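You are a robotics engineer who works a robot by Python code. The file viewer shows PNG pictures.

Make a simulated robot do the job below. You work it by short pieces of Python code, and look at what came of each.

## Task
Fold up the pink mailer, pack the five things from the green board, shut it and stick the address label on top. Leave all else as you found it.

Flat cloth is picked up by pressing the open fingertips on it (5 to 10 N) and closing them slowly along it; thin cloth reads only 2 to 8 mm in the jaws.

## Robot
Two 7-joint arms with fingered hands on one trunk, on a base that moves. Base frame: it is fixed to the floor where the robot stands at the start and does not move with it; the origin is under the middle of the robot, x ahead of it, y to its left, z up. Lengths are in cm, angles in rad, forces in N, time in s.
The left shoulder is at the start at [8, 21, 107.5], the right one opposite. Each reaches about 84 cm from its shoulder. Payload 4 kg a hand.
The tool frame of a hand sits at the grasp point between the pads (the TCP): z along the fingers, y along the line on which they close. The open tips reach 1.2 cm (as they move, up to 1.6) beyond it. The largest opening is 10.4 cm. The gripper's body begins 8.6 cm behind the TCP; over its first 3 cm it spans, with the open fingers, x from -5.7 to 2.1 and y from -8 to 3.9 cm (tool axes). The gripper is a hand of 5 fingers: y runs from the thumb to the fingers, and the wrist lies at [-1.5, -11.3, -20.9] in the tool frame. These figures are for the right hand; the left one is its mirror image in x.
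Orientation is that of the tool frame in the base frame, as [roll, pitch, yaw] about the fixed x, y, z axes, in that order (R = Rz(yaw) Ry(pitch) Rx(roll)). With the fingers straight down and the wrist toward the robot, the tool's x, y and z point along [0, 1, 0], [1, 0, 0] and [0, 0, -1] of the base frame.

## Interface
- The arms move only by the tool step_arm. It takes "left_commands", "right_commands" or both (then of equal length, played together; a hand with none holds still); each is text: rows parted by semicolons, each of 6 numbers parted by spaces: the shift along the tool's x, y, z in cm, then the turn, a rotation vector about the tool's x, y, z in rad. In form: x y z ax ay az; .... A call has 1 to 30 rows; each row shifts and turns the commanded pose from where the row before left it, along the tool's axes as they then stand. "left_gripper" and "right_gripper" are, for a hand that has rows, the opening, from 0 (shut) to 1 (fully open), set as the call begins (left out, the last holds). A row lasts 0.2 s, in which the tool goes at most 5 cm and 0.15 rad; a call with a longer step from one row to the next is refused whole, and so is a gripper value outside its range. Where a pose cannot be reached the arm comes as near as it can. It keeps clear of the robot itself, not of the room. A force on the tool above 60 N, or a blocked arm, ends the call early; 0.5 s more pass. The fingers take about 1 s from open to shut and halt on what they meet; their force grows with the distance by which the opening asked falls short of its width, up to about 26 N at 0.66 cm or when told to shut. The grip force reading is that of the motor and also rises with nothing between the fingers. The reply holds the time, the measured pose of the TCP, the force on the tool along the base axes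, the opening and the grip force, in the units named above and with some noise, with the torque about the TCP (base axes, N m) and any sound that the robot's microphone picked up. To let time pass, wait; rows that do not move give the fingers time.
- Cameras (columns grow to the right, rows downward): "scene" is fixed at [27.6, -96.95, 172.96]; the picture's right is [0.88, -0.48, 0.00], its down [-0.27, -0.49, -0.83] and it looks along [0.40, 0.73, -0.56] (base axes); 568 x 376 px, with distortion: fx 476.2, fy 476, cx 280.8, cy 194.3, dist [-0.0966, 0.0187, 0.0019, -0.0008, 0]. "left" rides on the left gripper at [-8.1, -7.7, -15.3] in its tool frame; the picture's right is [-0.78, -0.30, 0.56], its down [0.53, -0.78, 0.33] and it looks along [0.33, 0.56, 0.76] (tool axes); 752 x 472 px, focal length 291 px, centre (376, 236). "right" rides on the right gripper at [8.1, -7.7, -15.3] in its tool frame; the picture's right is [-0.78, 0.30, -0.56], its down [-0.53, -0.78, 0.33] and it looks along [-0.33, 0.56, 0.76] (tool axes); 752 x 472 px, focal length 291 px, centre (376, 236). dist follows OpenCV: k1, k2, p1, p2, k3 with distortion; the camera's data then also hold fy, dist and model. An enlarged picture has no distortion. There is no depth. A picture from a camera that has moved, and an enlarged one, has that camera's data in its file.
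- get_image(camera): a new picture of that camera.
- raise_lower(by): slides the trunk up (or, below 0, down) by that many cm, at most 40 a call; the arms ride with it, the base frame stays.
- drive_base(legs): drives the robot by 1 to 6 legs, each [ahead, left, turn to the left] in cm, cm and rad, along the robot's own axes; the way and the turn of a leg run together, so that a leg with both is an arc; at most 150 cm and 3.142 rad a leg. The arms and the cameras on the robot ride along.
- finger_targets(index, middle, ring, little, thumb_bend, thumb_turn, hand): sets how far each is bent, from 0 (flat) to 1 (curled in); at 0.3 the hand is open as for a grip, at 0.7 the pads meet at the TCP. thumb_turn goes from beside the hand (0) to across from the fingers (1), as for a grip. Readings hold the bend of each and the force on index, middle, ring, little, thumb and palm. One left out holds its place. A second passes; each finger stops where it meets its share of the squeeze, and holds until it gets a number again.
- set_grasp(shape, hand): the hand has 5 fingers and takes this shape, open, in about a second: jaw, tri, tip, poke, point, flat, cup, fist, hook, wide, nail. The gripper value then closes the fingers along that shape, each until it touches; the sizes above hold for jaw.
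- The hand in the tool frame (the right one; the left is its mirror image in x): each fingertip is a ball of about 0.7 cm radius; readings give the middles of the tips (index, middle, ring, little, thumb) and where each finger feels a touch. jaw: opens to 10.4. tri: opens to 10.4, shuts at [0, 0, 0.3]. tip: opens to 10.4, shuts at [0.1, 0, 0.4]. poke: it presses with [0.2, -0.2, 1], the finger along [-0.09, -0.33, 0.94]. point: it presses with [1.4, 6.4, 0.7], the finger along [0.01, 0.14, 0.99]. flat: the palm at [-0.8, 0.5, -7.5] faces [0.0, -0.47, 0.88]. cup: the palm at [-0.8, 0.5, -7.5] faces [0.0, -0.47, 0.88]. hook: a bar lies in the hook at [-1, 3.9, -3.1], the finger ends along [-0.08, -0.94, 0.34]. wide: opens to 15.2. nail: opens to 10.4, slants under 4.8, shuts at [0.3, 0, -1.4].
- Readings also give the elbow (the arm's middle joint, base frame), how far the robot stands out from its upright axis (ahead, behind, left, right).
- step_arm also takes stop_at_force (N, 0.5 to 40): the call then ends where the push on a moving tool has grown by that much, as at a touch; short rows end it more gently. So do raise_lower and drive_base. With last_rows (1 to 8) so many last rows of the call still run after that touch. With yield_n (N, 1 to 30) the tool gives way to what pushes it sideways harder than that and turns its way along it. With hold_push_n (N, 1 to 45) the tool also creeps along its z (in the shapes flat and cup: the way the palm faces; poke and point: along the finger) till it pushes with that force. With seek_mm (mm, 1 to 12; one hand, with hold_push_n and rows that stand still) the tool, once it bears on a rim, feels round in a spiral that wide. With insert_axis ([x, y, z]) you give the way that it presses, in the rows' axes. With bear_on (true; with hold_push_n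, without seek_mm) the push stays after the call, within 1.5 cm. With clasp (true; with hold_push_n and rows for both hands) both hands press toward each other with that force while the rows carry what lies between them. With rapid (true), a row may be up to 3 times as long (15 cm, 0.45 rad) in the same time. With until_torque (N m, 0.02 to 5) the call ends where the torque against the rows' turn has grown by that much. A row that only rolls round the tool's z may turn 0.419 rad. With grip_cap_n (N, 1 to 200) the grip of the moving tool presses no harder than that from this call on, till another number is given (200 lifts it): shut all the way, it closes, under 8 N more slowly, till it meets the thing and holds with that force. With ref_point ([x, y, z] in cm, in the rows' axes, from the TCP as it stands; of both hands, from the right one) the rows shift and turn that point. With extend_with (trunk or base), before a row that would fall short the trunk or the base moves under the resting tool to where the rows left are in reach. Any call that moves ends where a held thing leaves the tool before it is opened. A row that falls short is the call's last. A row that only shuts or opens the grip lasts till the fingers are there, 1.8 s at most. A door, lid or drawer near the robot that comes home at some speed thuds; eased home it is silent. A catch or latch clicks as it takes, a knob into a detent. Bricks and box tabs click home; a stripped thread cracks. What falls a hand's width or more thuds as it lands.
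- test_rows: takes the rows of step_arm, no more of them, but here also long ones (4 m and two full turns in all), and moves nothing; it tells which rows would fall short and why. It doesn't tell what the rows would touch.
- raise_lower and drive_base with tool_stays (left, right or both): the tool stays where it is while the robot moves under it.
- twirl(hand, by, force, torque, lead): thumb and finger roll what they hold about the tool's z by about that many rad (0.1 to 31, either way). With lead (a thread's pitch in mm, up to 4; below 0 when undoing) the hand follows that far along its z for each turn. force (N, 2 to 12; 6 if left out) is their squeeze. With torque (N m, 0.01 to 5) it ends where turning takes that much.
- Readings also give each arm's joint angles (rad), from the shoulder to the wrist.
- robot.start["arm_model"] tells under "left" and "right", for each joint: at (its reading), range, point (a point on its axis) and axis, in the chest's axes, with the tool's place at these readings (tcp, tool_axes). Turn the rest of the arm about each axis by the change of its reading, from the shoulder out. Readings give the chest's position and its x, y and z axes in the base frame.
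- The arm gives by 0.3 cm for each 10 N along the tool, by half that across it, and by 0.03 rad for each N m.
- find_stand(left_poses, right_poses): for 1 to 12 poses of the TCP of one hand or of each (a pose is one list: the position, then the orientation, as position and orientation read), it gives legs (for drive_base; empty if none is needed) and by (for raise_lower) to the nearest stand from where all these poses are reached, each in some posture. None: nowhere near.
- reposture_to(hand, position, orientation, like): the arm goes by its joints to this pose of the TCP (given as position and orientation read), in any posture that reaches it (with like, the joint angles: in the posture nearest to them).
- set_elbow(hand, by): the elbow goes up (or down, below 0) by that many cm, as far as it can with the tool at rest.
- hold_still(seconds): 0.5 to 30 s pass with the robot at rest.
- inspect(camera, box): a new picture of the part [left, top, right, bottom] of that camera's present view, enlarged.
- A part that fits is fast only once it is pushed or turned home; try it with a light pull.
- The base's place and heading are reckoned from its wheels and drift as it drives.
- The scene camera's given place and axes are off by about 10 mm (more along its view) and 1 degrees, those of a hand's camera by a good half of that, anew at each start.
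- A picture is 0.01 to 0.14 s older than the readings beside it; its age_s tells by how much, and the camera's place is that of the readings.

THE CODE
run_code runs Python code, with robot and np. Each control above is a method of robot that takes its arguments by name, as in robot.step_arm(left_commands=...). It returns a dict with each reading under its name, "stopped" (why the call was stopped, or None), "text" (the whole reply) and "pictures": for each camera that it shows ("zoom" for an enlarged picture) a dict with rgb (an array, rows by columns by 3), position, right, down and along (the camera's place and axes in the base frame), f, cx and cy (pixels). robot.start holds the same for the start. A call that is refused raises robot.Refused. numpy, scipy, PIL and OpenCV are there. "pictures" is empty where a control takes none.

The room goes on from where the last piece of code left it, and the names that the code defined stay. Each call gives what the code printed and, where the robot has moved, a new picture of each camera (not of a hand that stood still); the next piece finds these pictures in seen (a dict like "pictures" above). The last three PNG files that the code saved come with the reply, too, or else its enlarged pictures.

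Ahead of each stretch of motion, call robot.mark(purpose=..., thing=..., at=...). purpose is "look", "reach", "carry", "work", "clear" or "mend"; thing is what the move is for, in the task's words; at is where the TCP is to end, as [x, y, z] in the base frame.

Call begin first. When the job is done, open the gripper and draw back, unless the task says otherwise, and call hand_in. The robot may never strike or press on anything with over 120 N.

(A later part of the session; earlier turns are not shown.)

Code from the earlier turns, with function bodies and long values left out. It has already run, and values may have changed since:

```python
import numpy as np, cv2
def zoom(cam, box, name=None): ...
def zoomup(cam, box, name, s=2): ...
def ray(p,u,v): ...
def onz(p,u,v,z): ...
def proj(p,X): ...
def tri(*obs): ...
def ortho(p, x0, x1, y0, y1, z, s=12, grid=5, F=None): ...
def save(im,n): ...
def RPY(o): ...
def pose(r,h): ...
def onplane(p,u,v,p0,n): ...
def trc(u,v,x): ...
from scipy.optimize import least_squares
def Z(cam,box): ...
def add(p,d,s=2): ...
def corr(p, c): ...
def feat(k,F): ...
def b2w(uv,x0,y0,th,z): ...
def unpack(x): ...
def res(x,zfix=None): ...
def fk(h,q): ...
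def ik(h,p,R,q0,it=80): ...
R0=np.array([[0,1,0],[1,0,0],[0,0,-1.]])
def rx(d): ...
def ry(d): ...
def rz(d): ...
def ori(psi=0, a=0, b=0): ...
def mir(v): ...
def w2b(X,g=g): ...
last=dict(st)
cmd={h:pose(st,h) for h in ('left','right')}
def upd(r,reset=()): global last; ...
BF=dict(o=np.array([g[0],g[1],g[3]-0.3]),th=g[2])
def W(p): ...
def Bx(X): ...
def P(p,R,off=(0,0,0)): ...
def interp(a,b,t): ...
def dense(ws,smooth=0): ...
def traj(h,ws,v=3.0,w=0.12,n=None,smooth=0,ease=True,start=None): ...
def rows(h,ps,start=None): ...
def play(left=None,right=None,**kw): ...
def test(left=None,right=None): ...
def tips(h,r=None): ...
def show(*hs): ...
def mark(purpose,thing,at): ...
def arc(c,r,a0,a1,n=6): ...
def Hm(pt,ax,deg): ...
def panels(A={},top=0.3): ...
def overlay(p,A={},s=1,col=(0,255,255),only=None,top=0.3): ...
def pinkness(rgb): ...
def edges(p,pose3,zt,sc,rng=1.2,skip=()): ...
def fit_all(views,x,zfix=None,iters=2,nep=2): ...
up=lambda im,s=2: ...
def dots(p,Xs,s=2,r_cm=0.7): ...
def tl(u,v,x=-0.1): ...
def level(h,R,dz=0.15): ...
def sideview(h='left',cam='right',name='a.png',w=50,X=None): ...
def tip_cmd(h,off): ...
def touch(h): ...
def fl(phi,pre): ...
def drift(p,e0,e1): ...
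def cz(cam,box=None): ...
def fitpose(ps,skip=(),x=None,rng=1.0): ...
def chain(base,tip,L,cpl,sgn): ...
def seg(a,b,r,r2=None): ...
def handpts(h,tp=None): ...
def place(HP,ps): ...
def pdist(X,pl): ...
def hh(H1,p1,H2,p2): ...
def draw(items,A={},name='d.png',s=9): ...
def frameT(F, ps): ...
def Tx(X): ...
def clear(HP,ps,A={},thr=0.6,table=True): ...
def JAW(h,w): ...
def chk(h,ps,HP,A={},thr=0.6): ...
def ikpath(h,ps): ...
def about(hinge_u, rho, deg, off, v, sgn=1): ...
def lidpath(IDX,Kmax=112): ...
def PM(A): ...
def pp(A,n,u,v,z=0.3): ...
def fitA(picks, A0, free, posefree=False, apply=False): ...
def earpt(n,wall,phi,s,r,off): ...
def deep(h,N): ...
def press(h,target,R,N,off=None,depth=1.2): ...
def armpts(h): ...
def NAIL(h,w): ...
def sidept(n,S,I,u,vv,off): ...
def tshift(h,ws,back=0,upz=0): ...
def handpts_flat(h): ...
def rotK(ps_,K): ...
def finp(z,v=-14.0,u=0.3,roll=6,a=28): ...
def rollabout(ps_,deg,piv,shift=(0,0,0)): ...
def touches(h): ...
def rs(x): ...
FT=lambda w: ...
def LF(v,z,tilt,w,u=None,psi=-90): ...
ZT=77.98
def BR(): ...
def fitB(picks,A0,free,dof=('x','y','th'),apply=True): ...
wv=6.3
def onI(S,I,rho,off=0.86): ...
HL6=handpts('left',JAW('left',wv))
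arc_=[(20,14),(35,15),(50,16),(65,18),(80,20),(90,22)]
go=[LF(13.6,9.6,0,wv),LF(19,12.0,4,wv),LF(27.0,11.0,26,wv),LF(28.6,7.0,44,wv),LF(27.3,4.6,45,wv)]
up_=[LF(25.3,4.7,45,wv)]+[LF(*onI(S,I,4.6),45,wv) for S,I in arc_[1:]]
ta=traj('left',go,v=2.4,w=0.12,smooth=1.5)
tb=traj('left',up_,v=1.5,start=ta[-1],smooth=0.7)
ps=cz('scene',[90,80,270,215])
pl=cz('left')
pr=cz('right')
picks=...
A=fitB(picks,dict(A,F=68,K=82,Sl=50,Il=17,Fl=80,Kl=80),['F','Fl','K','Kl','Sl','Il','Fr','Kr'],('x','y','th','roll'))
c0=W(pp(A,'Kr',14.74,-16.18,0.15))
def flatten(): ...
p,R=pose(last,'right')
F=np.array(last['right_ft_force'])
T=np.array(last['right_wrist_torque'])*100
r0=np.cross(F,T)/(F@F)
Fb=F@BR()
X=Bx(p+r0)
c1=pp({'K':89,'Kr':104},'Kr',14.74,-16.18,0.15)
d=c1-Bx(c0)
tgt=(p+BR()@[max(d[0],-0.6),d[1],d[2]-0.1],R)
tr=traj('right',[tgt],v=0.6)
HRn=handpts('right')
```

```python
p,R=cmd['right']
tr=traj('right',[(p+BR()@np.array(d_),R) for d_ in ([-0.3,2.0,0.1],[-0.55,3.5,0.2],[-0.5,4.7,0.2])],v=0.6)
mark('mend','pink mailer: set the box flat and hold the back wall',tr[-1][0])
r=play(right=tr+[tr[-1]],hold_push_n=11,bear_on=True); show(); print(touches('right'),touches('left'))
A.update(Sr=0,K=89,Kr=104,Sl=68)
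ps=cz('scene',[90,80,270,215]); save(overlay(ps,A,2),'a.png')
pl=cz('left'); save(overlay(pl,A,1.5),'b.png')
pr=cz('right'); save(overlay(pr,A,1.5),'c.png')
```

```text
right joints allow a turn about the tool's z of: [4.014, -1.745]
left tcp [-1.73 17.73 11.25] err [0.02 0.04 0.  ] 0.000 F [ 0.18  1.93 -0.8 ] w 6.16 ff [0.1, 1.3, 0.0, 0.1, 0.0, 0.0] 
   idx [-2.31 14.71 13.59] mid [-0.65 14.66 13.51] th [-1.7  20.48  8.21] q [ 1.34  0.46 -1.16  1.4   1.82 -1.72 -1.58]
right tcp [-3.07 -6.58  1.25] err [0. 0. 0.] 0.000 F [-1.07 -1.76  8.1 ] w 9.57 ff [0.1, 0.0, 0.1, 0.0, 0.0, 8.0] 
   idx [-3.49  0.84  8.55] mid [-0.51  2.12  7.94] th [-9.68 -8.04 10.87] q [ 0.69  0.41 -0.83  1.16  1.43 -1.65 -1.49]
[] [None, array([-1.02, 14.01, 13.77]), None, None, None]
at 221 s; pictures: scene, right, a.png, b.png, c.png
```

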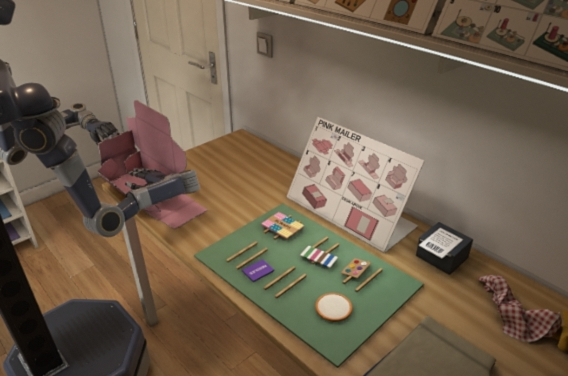

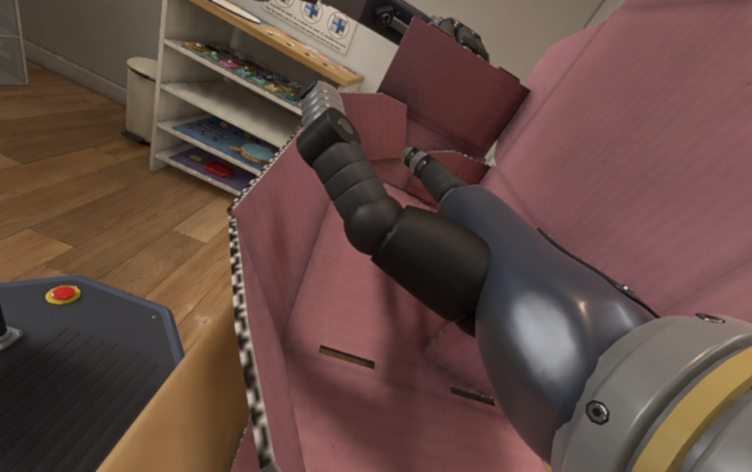

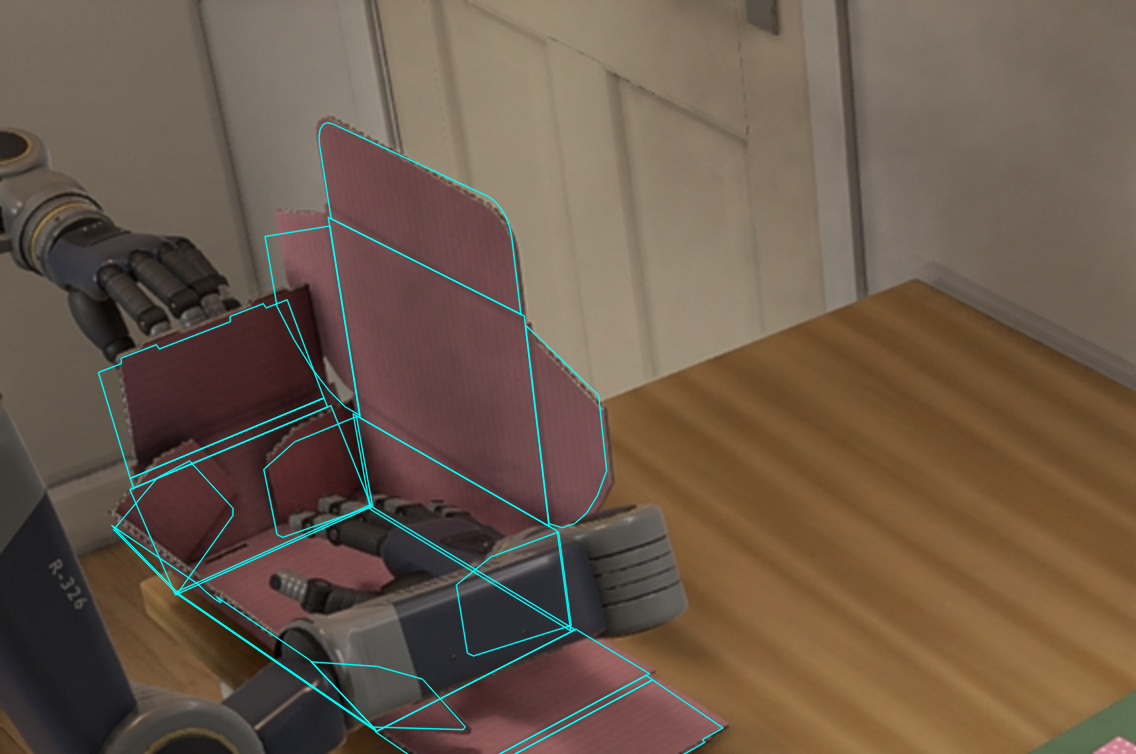

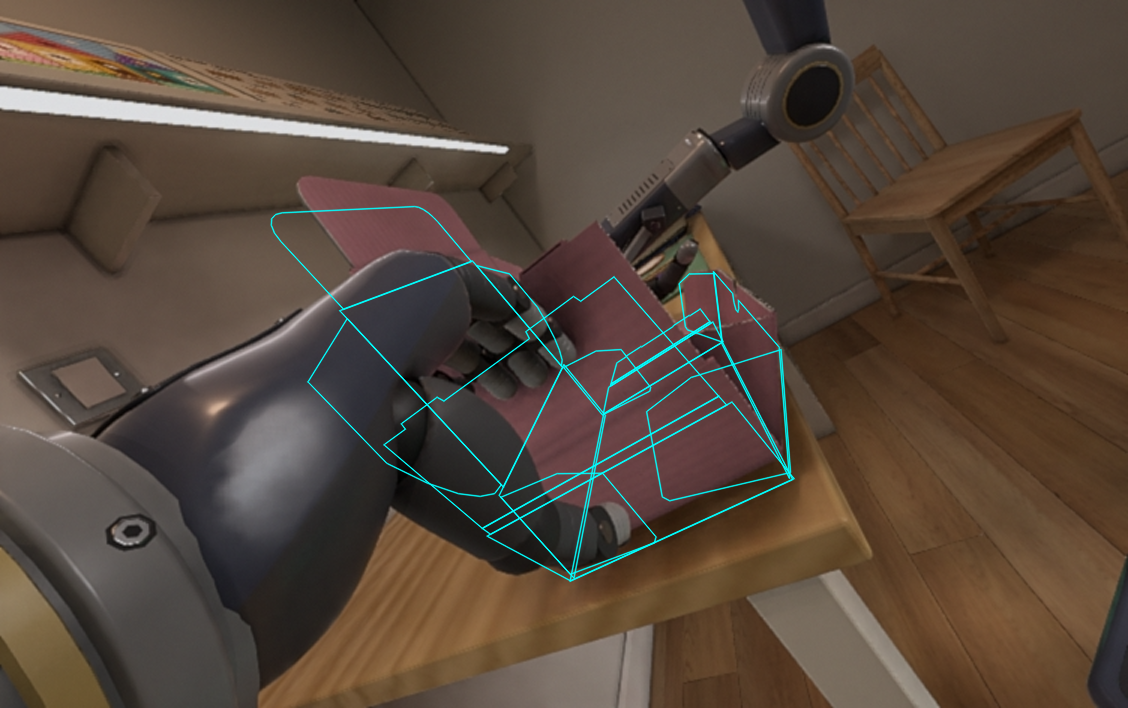

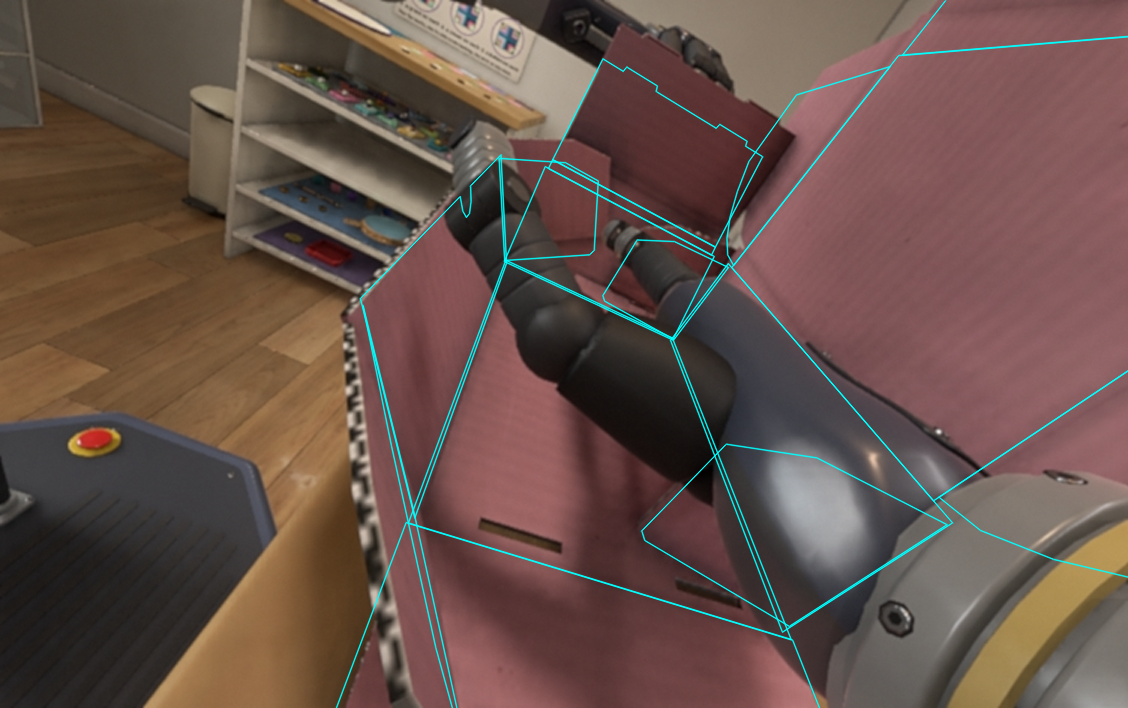

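```python
picks=[(ps,2,'Il',-7.04,27.59,117,357),(ps,2,'Il',7.04,27.59,309,286),(ps,2,'Dl',27.11,17.44,277,212),(ps,2,'L',30.16,10.7,331,209),(ps,2,'Dr',27.11,-17.44,606,409),(ps,2,'Fl',-15.08,11.55,112,513),(ps,2,'Kl',15.08,11.55,355,402),(ps,2,'Fl',-13.48,18.66,192,441),(ps,2,'Kl',14.74,16.18,297,427),
(pl,1.5,'Il',-7.04,27.59,599,221),(pl,1.5,'Sl',-7.72,19.5,714,357),(pl,1.5,'Sl',-7.72,11.85,791,453),(pl,1.5,'Fl',-15.08,11.55,775,316),
(pr,1.5,'Il',-7.04,27.59,620,27),(pr,1.5,'Il',7.04,27.59,795,133),(pr,1.5,'Fr',-15.08,-11.55,346,316),(pr,1.5,'Kr',8.1,-18.6,639,530),(pr,1.5,'Fr',-7.92,-11.55,422,517),(pr,1.5,'Fl',-13.48,18.66,611,157)]
BF['roll']=2
A=fitB(picks,A,['F','Fl','K','Kl','Sl','Il','Kr'],('x','y','th','roll'))
A['Sr']=BF['roll']; print(BF,Tx(BF['o']))
save(overlay(ps,A,2),'a.png');save(overlay(pl,A,1.5),'b.png');save(overlay(pr,A,1.5),'c.png'); show()
p,R=pose(last,'right')
for b,(y,z) in {0.3:(5.9,.4),0.5:(3.3,.5),0.6:(2.0,.45),0.7:(0.7,.4)}.items(): print(b,[Bx(p+R@np.array([x,y,z+dz])) for x,dz in ((0.6,0),(-1.1,0),(-2.75,-0.4),(-4.25,-1.7))])
```

```text
{'F': 63.9, 'Fl': 80.6, 'K': 89.5, 'Kl': 91.0, 'Sl': 71.0, 'Il': 20.7, 'Kr': 106.8} {'x': -0.07, 'y': -0.06, 'th': 0.22, 'roll': 1.81} res [0.29 0.24 0.68 0.42 0.36 0.26 0.21 0.25 0.1  0.31 0.33 0.57 0.44 0.45 0.17 0.15 0.08 0.5  0.21]
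{'o': array([54.48, 53.61, 78.77]), 'th': np.float64(0.3055777306833877), 'roll': np.float64(3.807748568615774), 'pitch': 0.0} [-10.62  12.89   0.79]
left tcp [-1.59 18.45  9.26] err [ 0.02  0.04 -0.  ] 0.000 F [ 0.19  1.87 -0.93] w 6.16 ff [0.1, 1.3, 0.0, 0.1, 0.0, 0.0] 
   idx [-2.19 15.59 11.79] mid [-0.53 15.53 11.72] th [-1.55 20.99  6.04] q [ 1.34  0.46 -1.16  1.4   1.82 -1.72 -1.58]
right tcp [-3.02 -6.46  0.89] err [0. 0. 0.] 0.000 F [-1.08 -1.22  8.2 ] w 9.57 ff [0.1, 0.0, 0.1, 0.0, 0.0, 8.0] 
   idx [-3.42  1.43  7.69] mid [-0.43  2.65  6.99] th [-9.64 -7.26 10.59] q [ 0.69  0.41 -0.83  1.16  1.43 -1.65 -1.49]
0.3 [array([-3.12, -0.89,  2.97]), array([-1.46, -0.9 ,  2.57]), array([ 0.23, -1.07,  2.55]), array([ 1.96, -1.6 ,  3.36])]
0.5 [array([-3.39, -3.24,  1.87]), array([-1.74, -3.24,  1.47]), array([-0.05, -3.41,  1.45]), array([ 1.69, -3.94,  2.26])]
0.6 [array([-3.51, -4.45,  1.41]), array([-1.85, -4.46,  1.01]), array([-0.16, -4.62,  0.99]), array([ 1.57, -5.15,  1.8 ])]
0.7 [array([-3.62, -5.66,  0.95]), array([-1.97, -5.67,  0.55]), array([-0.28, -5.84,  0.53]), array([ 1.45, -6.36,  1.34])]
at 221 s; pictures: a.png, b.png, c.png
```

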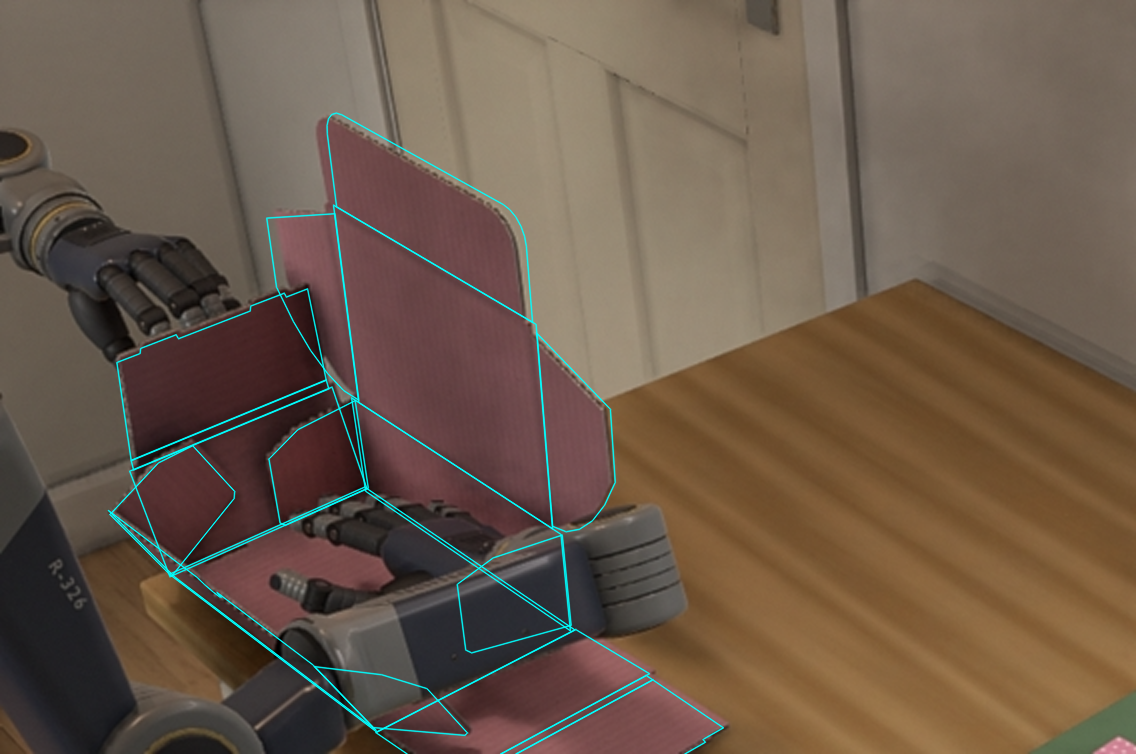

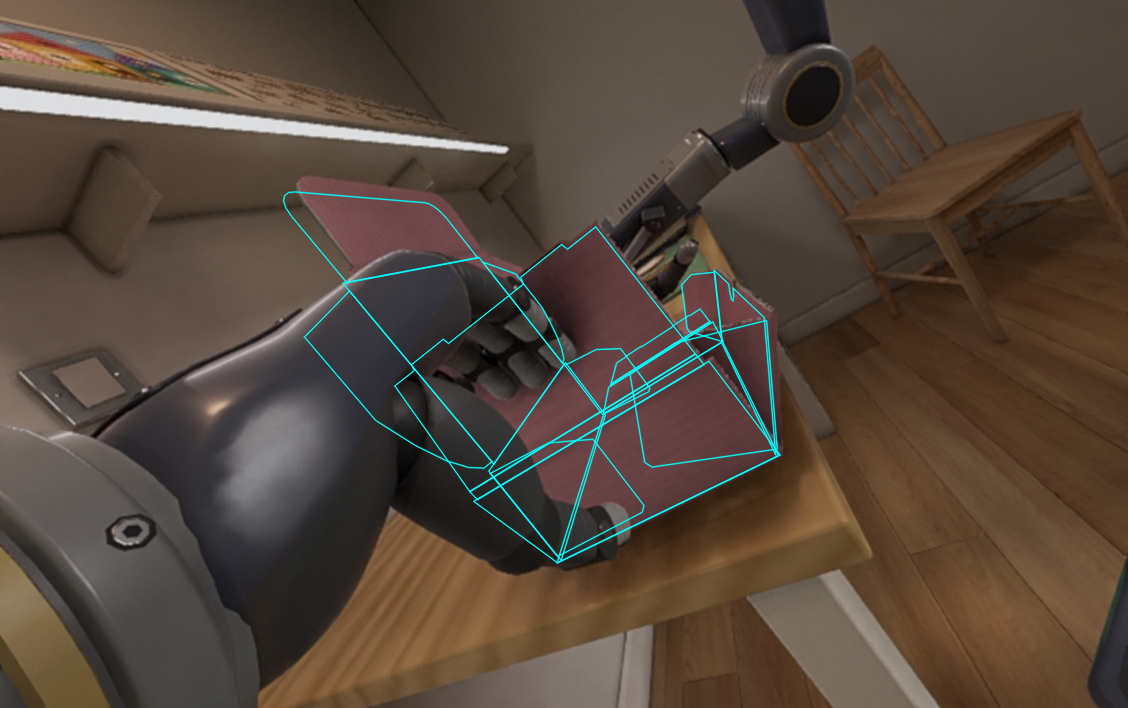

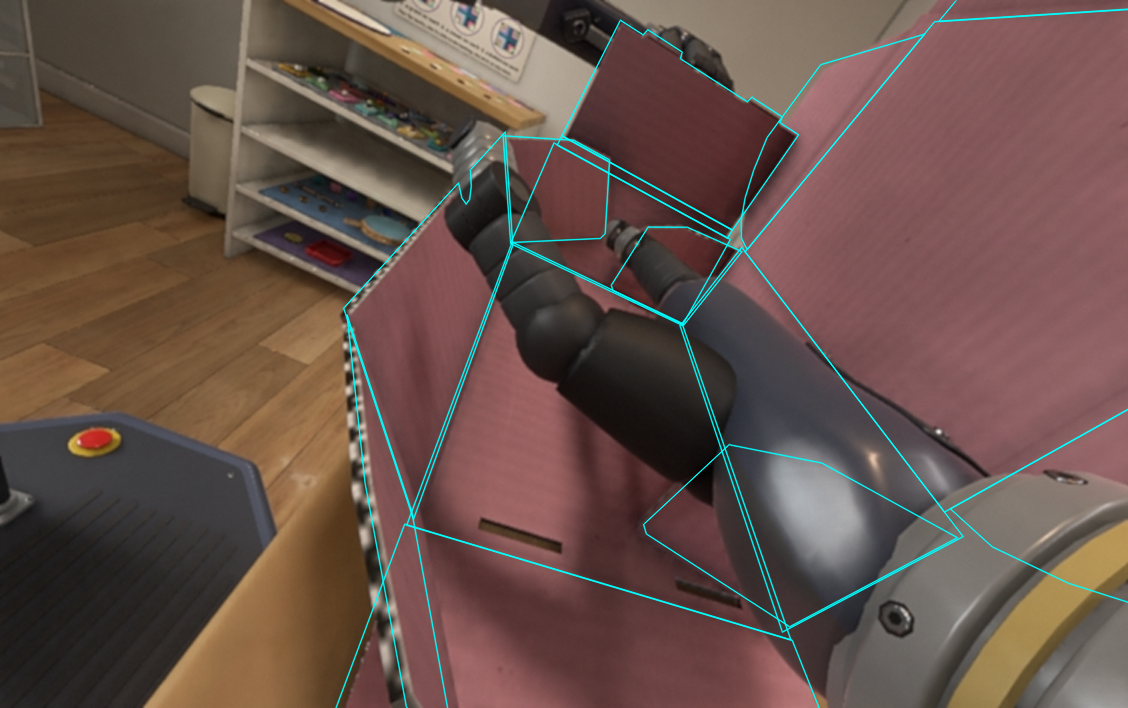

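```python
mark('work','pink mailer: hold the base down',pose(last,'right')[0])
upd(robot.finger_targets(index=0.72,middle=0.70,ring=0.70,hand='right')); show('right'); print(tips('right'))
r=play(right=[cmd['right']]*5,hold_push_n=18,bear_on=True); show(); print(tips('right'),touches('right'),touches('left'))
ps=cz('scene',[90,80,270,215]); save(overlay(ps,A,2),'a.png')
pl=cz('left'); save(overlay(pl,A,1.5),'b.png')
pr=cz('right'); save(overlay(pr,A,1.5),'c.png')
```

```text
right tcp [-3.05 -6.45  0.89] err [-0.03  0.02 -0.  ] 0.003 F [-0.98  0.33  6.59] w 9.91 ff [0.0, 0.0, 0.0, 0.1, 0.0, 7.8] 
   idx [-3.67 -1.06  3.14] mid [-1.23 -0.34  2.24] th [-9.66 -7.27 10.59] q [ 0.69  0.41 -0.83  1.15  1.43 -1.65 -1.49]
[[-3.67 -1.06  3.14]
 [-1.23 -0.34  2.24]
 [ 0.73 -1.33  2.  ]
 [ 5.01 -1.09  5.88]
 [-9.66 -7.27 10.59]]
right joints allow a turn about the tool's z of: [4.014, -1.745]
left tcp [-1.61 18.64  9.24] err [ 0.01  0.23 -0.03] 0.000 F [ 0.19  0.24 -0.32] w 6.24 ff [0.0, 0.4, 0.1, 0.1, 0.0, 0.0] 
   idx [-2.2  15.78 11.77] mid [-0.57 15.6  11.87] th [-1.56 21.18  6.02] q [ 1.34  0.46 -1.16  1.39  1.82 -1.72 -1.58]
right tcp [-3.   -5.52  0.69] err [0. 0. 0.] 0.000 F [ 2.32  8.67 24.48] w 9.86 ff [0.0, 9.8, 9.6, 0.1, 0.0, 4.6] 
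   idx [-3.46 -5.24  0.82] mid [-1.86 -2.95  0.51] th [-9.67 -6.67 10.31] q [ 0.68  0.41 -0.83  1.13  1.45 -1.64 -1.51]
[[-3.46 -5.24  0.82]
 [-1.86 -2.95  0.51]
 [-0.1  -3.99  0.51]
 [ 4.98 -0.24  5.88]
 [-9.67 -6.67 10.31]] [None, array([-1.58, -2.67, -0.37]), array([-0.07, -3.76, -0.23]), None, None] [None, array([-0.89, 14.97, 12.09]), None, None, None]
at 224 s; pictures: scene, right, a.png, b.png, c.png
```

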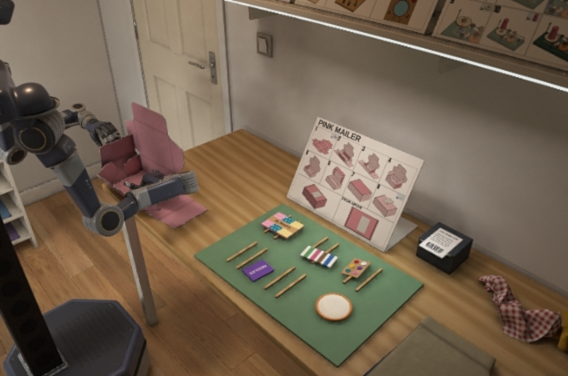

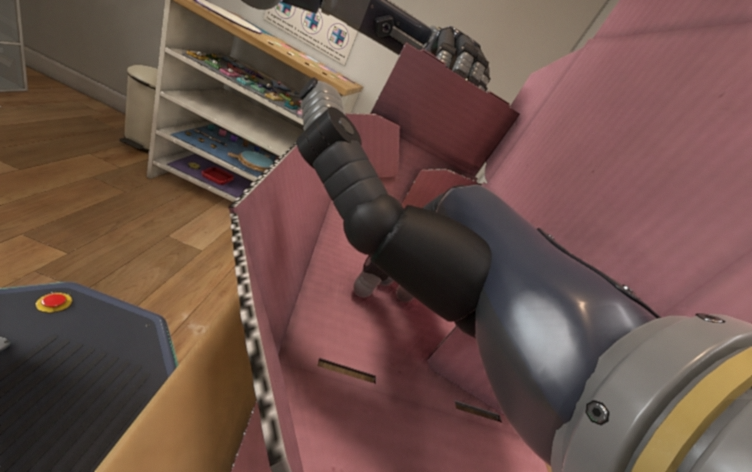

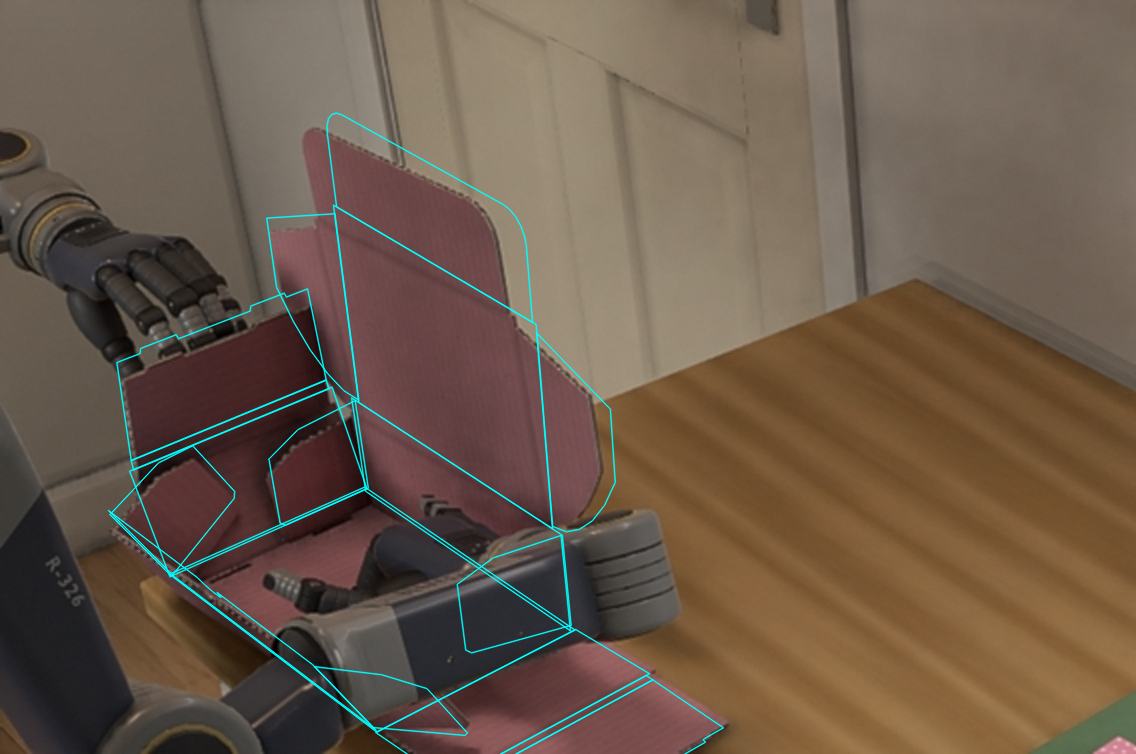

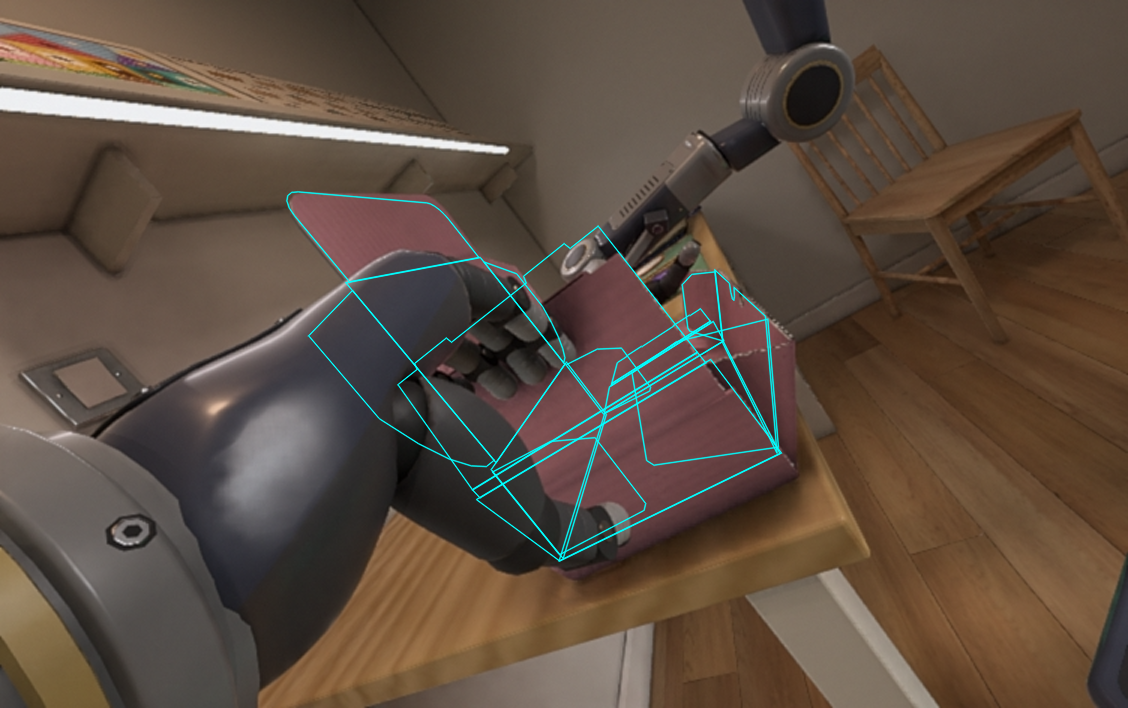

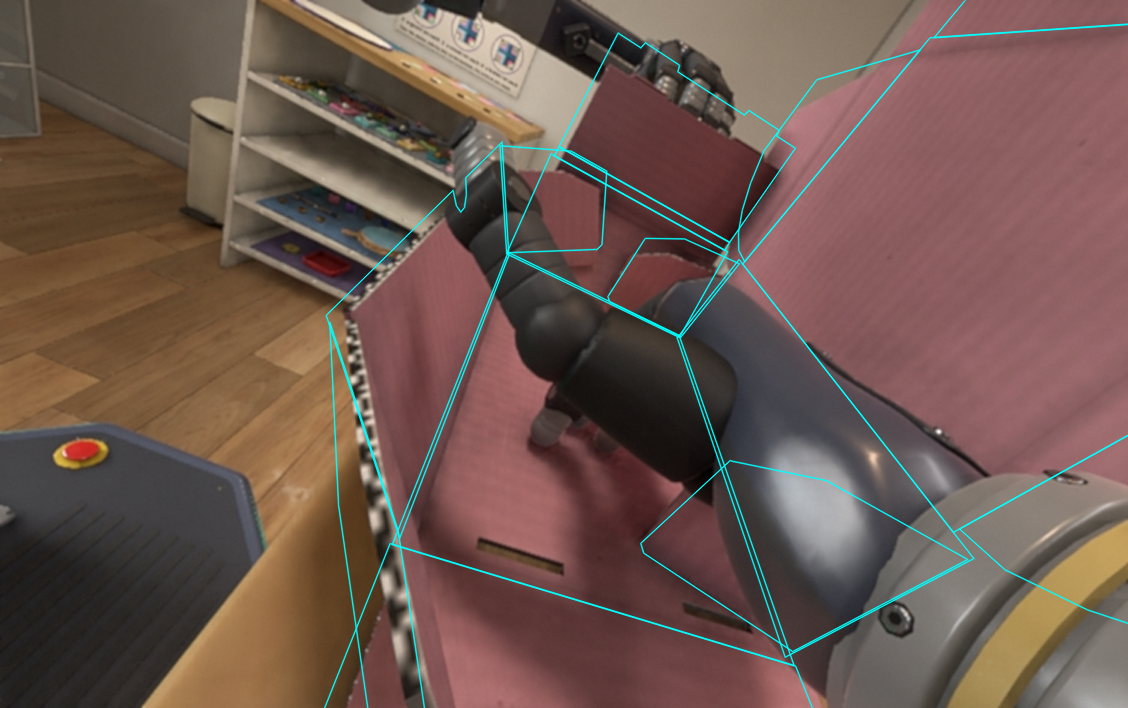

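```python
r=play(right=[cmd['right']]*3,hold_push_n=28,bear_on=True); flatten(); show(); print(tips('right'),touches('right'),touches('left'))
ps=cz('scene',[90,80,270,215]); pl=cz('left'); pr=cz('right')
A.update(Sr=0,K=91,Sl=75)
save(overlay(ps,A,2),'a.png');save(overlay(pl,A,1.5),'b.png');save(overlay(pr,A,1.5),'c.png')
```

```text
right joints allow a turn about the tool's z of: [4.014, -1.745]
left tcp [-1.65 17.93 11.26] err [-0.03  0.2   0.01] 0.003 F [-1.03  1.06 -0.4 ] w 6.19 ff [0.1, 0.4, 0.0, 0.0, 0.0, 0.0] 
   idx [-2.24 14.91 13.6 ] mid [-0.55 14.81 13.57] th [-1.6  20.67  8.21] q [ 1.34  0.46 -1.16  1.39  1.82 -1.72 -1.58]
right tcp [-3.1  -5.61  1.18] err [0. 0. 0.] 0.000 F [ 3.27  5.37 32.5 ] w 10.03 ff [0.1, 15.8, 13.3, 0.1, 0.0, 3.6] 
   idx [-3.55 -5.35  1.32] mid [-1.82 -3.24  1.14] th [-9.92 -7.44 10.75] q [ 0.68  0.41 -0.82  1.13  1.46 -1.64 -1.53]
[[-3.55 -5.35  1.32]
 [-1.82 -3.24  1.14]
 [-0.24 -4.26  1.3 ]
 [ 4.84 -0.79  6.86]
 [-9.92 -7.44 10.75]] [None, array([-1.61, -2.85,  0.47]), array([ 0.02, -3.83,  0.39]), None, None] [None, array([-0.72, 14.14, 13.6 ]), None, None, None]
at 225 s; pictures: scene, a.png, b.png, c.png
```

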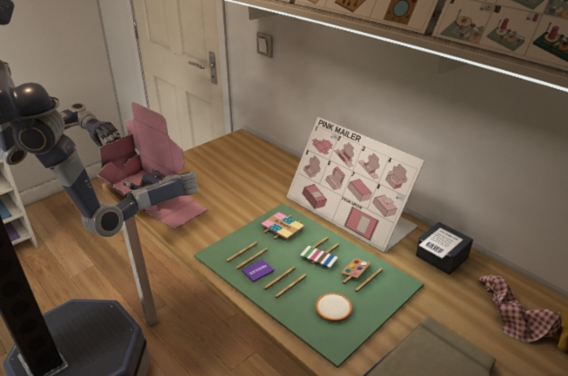

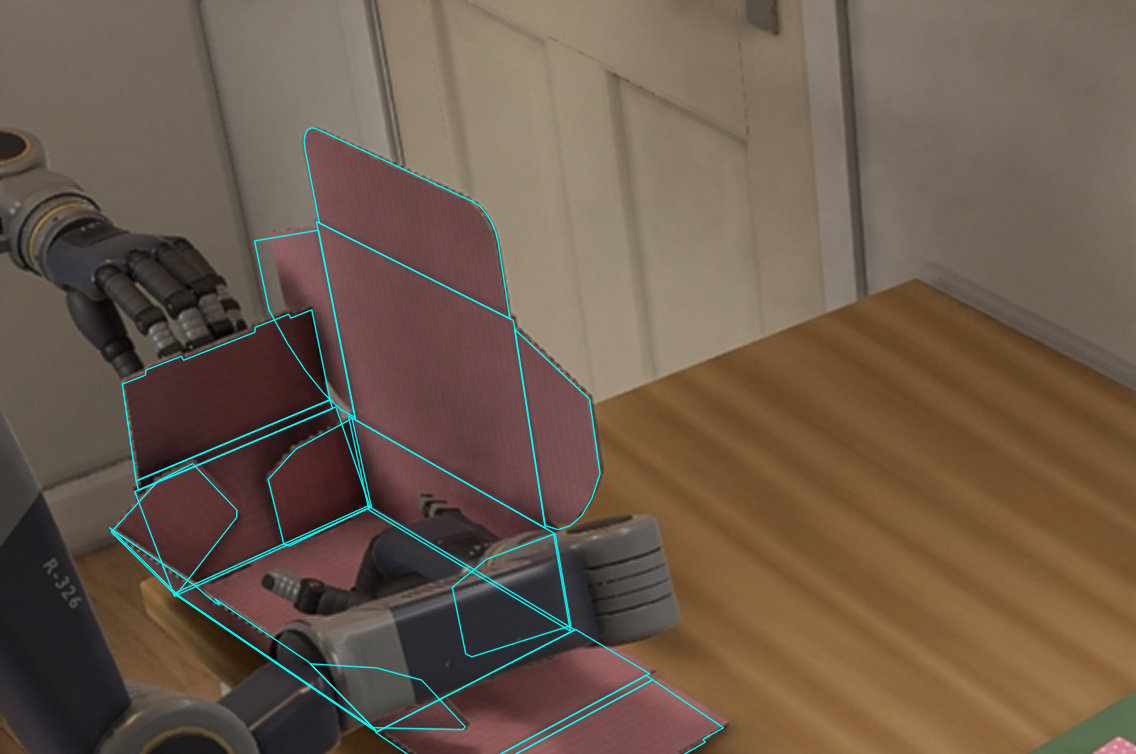

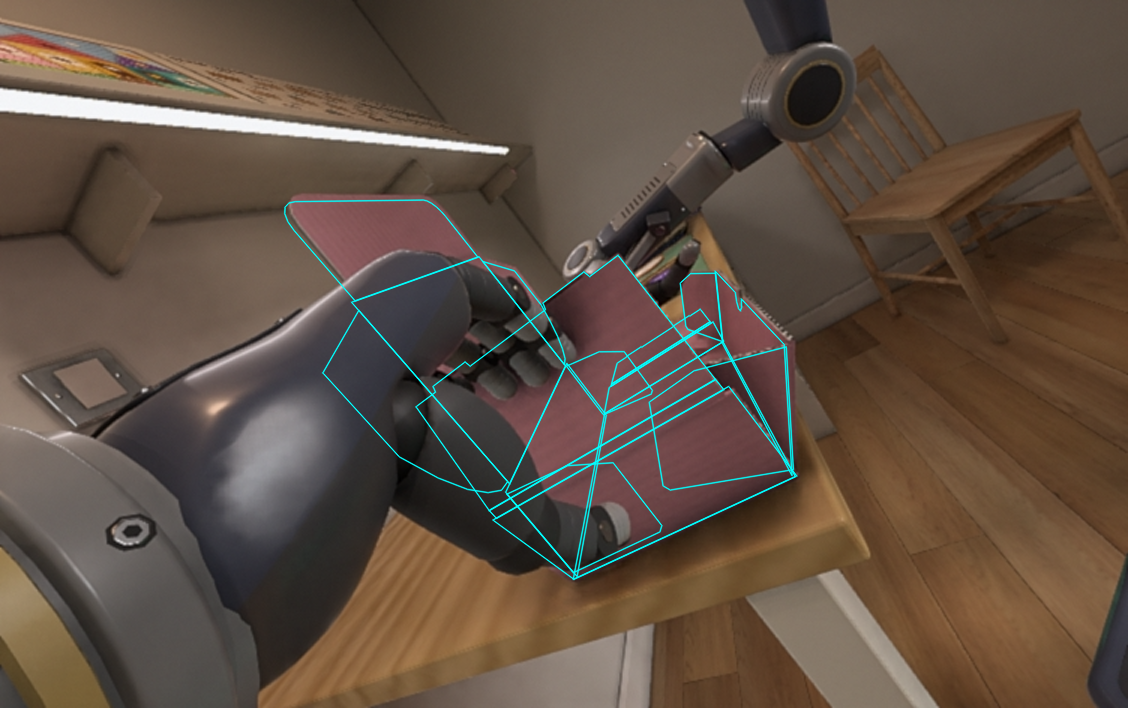

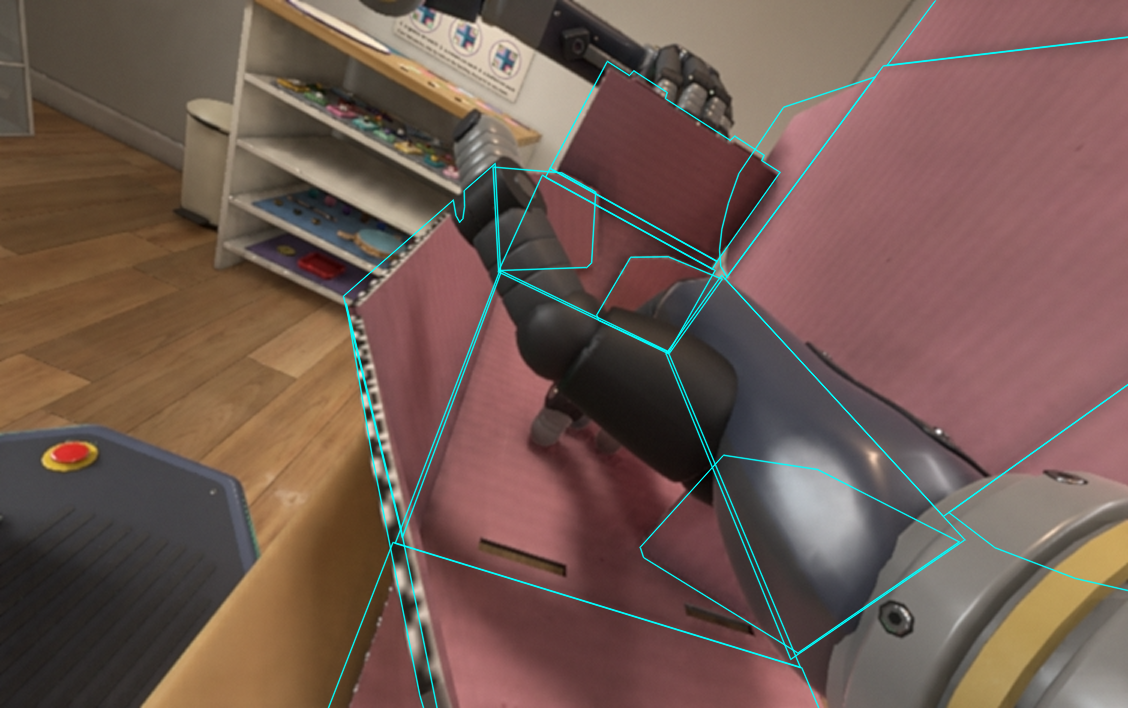

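```python
A.update(Dl=0,Sl=75,Il=21)
def IT(h,w):
    t=JAW(h,w); return t[0],t[4]
def byI(I,psi,tilt,w,roll=0,h='left'):
    return P(I,rz(psi)@rx(roll)@ry(-tilt)@R0,IT(h,w)[0])
def byIT(I,T,w,roll=0,h='left'):
    # orientation so that the thumb lies on the line from I toward T
    I=np.array(I,float); T=np.array(T,float); a,b=IT(h,w); dd=(T-I)/np.linalg.norm(T-I); e=(b-a)/np.linalg.norm(b-a)
    f=lambda x:rz(x[0])@rx(roll)@ry(-x[1])@R0@e-dd
    g=np.degrees(np.arctan2(-dd[1],-dd[0])); so=least_squares(f,[g,np.degrees(np.arcsin(-dd[2]))])
    return byI(I,so.x[0],so.x[1],w,roll,h),so.x
def tipsat(ps_,w,h='left'): return Bx(ps_[0]+JAW(h,w)@ps_[1].T)
w9=9.0; HL9=handpts('left',JAW('left',w9))
k1=[byI([-2.4,14.3,13.0],-65,42,w9),byI([-3.0,13.6,12.9],-35,39,w9),byI([-3.7,12.8,12.8],-8,37,w9),byI([-3.9,11.6,12.7],8,37,w9),byI([-3.7,10.9,12.6],10,37,w9)]
k2=[byI([-2.0,10.9,12.6],10,36.5,w9),byI([-0.25,10.9,12.6],10,36,w9)]
for p_,(S,F_) in zip(k1+k2,((77,64),(80,64),(83,64),(88,64),(90,64),(90,75),(90,89))):
    print(tipsat(p_,w9)[[0,4]].ravel(),clear(HL9,p_,dict(A,Sl=S,F=F_,Fl=88),0.5))
cmd['left']=pose(last,'left')
t1=traj('left',k1,v=1.5,w=0.12,smooth=0.5); t2=traj('left',k2,v=0.9,start=t1[-1]); print(len(t1),len(t2)); ikpath('left',t1+t2); test(left=t1+t2)
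draw([(HL9,k2[-1]),(handpts('right'),pose(last,'right'))],dict(A,Sl=90,F=89,Fl=90))
```

```text
[-2.4  14.3  13.   -5.18 21.68  6.06] {'Il-idxtip': 0.5}
[-3.   13.6  12.9  -9.39 18.8   6.38] {'Il-idxtip': 0.4}
[ -3.7   12.8   12.8  -11.97  14.57   6.57] {'Il-idxtip': 0.2}
[ -3.9   11.6   12.7  -12.34  11.02   6.47] {'F-thtip': 0.5, 'Il-idx': 0.3, 'Il-idxtip': 0.1}
[ -3.7   10.9   12.6  -12.11  10.03   6.37] {'F-thtip': 0.3, 'Il-idx': 0.1, 'Il-idxtip': -0.2}
[ -2.    10.9   12.6  -10.47  10.02   6.44] {'F-thtip': 0.1, 'Il-idx': 0.1, 'Il-idxtip': -0.2}
[-0.25 10.9  12.6  -8.77 10.01  6.52] {'F-thtip': 0.0, 'Il-idx': 0.1, 'Il-idxtip': -0.2}
17 5
left 0.3 0.2 0.2 0.2 0.3 0.4 0.6 0.5 0.5 0.4 0.3 0.2 0.1 0.0 X X X X X X X X [ 1.01 -1.15 -0.62  2.01  2.24 -0.33 -3.  ]
left_commands left hand would fall short: row 13, 14, 15, 16, 17, 18 (row 13: the arm would meet the robot's body; short by 0.5 cm and 0.07 rad; another posture of the arm reaches the last pose; with extend_with the robot looks for a place from which the rows are in reach)
left fingertips at the last pose, as now bent (base frame): [[50.1, 63.2, 89.7], [49.3, 64.7, 89.7], [48.4, 66.1, 90.1], [47.2, 67.2, 91.2], [44.2, 60.8, 85.2]]
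at 225 s; pictures: scene, d.png
```

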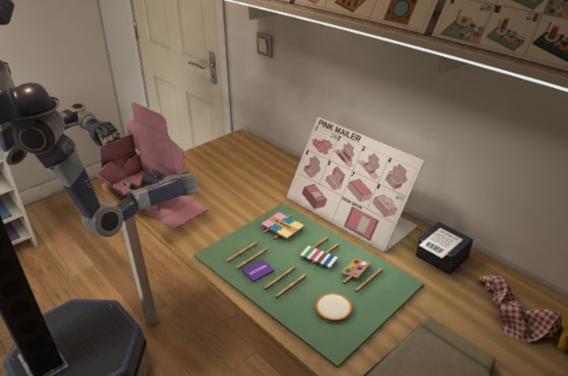

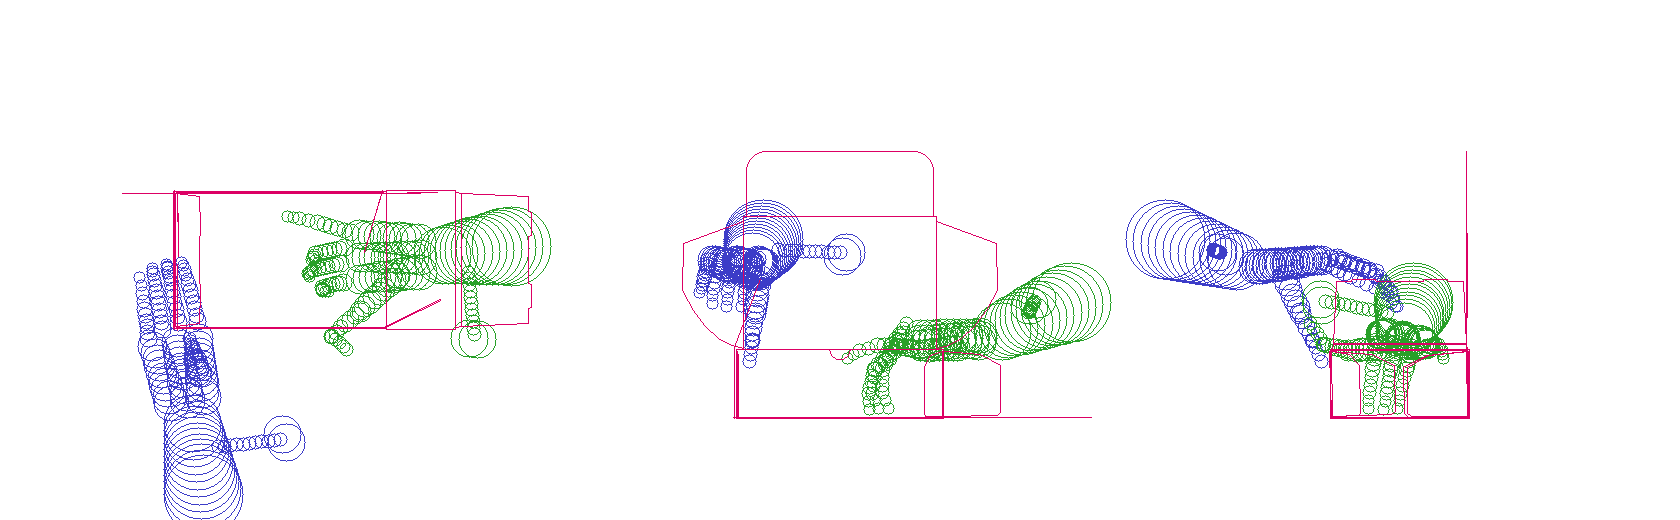

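```python
def Ipt(I,rho,u,S=90.5,off=0.86): return sidept('l',S,I,u,20.2+rho,off)
k1=[byI([-2.3,13.0,12.9],-84,42,w9),byI(Ipt(22,4.3,-2.5),-72,40,w9),byI(Ipt(40,4.4,-3.0),-56,35,w9),byI(Ipt(55,4.4,-3.6),-40,31,w9),byI(Ipt(66,4.4,-3.9),-26,27,w9),byI(Ipt(72,4.4,-3.5),-15,25,w9)]
k2=[byI(Ipt(73,4.4,-1.5),-15,24.5,w9),byI(Ipt(74,4.4,0.65),-15,24,w9)]
k3=[byI(Ipt(90,4.4,0.85),-17,22,w9,3),byI(Ipt(103,4.5,0.85),-18,21,w9,6),byI(Ipt(113,4.6,0.85),-18,20,w9,8)]
st=[(83,21,64),(90,22,64),(90,40,64),(90,55,64),(90,66,64),(90,72,64),(90,73,72),(90,74,89),(90,90,89),(90,103,89),(90,113,89)]
for p_,(S,I,F_) in zip(k1+k2+k3,st):
    print(tipsat(p_,w9)[[0,4]].ravel(),clear(HL9,p_,dict(A,Sl=S,Il=I,F=F_,Fl=90),0.5),hh(HL9,p_,handpts('right'),pose(last,'right'))[0])
t1=traj('left',k1,v=1.0,w=0.10,smooth=0.5); t2=traj('left',k2,v=0.9,start=t1[-1]); t3=traj('left',k3,v=0.7,start=t2[-1]); print(len(t1),len(t2),len(t3)); ikpath('left',t1+t2+t3); test(left=t1+t2+t3)
```

```text
[-2.3  13.   12.9  -2.53 20.88  5.96] {'Il-idxtip': 0.5} 14.6
[-2.5  10.79 12.79 -4.43 18.68  6.12] {'Il-midtip': 0.3, 'Il-idxtip': -0.1} 13.1
[-3.    9.33 12.36 -7.34 16.84  6.42] {'Il-idxtip': -0.1} 12.4
[ -3.6    8.32  11.62 -10.14  14.59   6.3 ] {'Il-idxtip': -0.1} 11.8
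[ -3.9    7.7   10.93 -12.08  12.36   6.25] {'Il-midtip': 0.5, 'Il-idxtip': -0.1} 11.3
[ -3.5    7.43  10.51 -12.57  10.48   6.16] {'Il-midtip': 0.4, 'Il-idxtip': -0.1} 10.8
[ -1.5    7.39  10.43 -10.61  10.45   6.17] {'F-thtip': -0.1, 'Fl-thtip': 0.4, 'Il-midtip': 0.4, 'Il-idxtip': -0.1} 9.4
[ 0.65  7.35 10.36 -8.49 10.42  6.18] {'F-th': 0.4, 'F-thtip': -0.2, 'Fl-thtip': 0.4, 'Il-midtip': 0.3, 'Il-idxtip': -0.1} 8.3
[ 0.85  6.88  9.11 -8.25 10.5   5.31] {'F-th': -0.1, 'F-thtip': -0.5, 'Fl-th': 0.4, 'Fl-thtip': 0.2, 'Il-th': 0.4, 'Il-midtip': -0.0, 'Il-idxtip': -0.1, 'Il-thtip': 0.5} 7.4
[ 0.85  6.66  8.02 -8.2  10.62  4.43] {'F-th': -0.2, 'F-thtip': -0.5, 'Fl-th': 0.4, 'Fl-thtip': 0.1, 'Sl-thtip': 0.4, 'Il-th': 0.4, 'Il-midtip': -0.3, 'Il-idxtip': -0.0, 'Il-ringtip': -0.0} 7.0
[ 0.85  6.63  7.14 -8.22 10.72  3.76] {'F-th': -0.2, 'F-thtip': -0.5, 'Fl-th': 0.4, 'Fl-thtip': 0.0, 'Sl-thtip': 0.3, 'Rl-littip': 0.5, 'Il-idxtip': -0.0, 'Il-littip': 0.5, 'Il-midtip': -0.5, 'Il-ringtip': -0.5, 'Il-th': 0.5} 6.9
16 6 6
left 0.3 0.3 0.2 0.2 0.3 0.3 0.5 0.6 0.5 0.4 0.4 0.4 0.3 0.3 0.3 0.3 0.3 0.4 0.4 0.4 0.4 0.4 0.4 0.4 0.4 0.5 0.5 0.5 [-0.21 -0.46 -0.3   2.08 -0.56 -0.71  0.35]
left_commands left hand would fall short: row 14, 15 (row 14: the arm would meet the robot's body; short by 0.3 cm and 0.07 rad; another posture of the arm reaches the last pose; with extend_with the robot looks for a place from which the rows are in reach)
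left fingertips at the last pose, as now bent (base frame): [[52.1, 60.1, 84.6], [52.1, 61.8, 84.8], [52.1, 63.3, 85.4], [51.9, 64.7, 86.9], [44.8, 61.1, 82.1]]
at 225 s; pictures: scene
```

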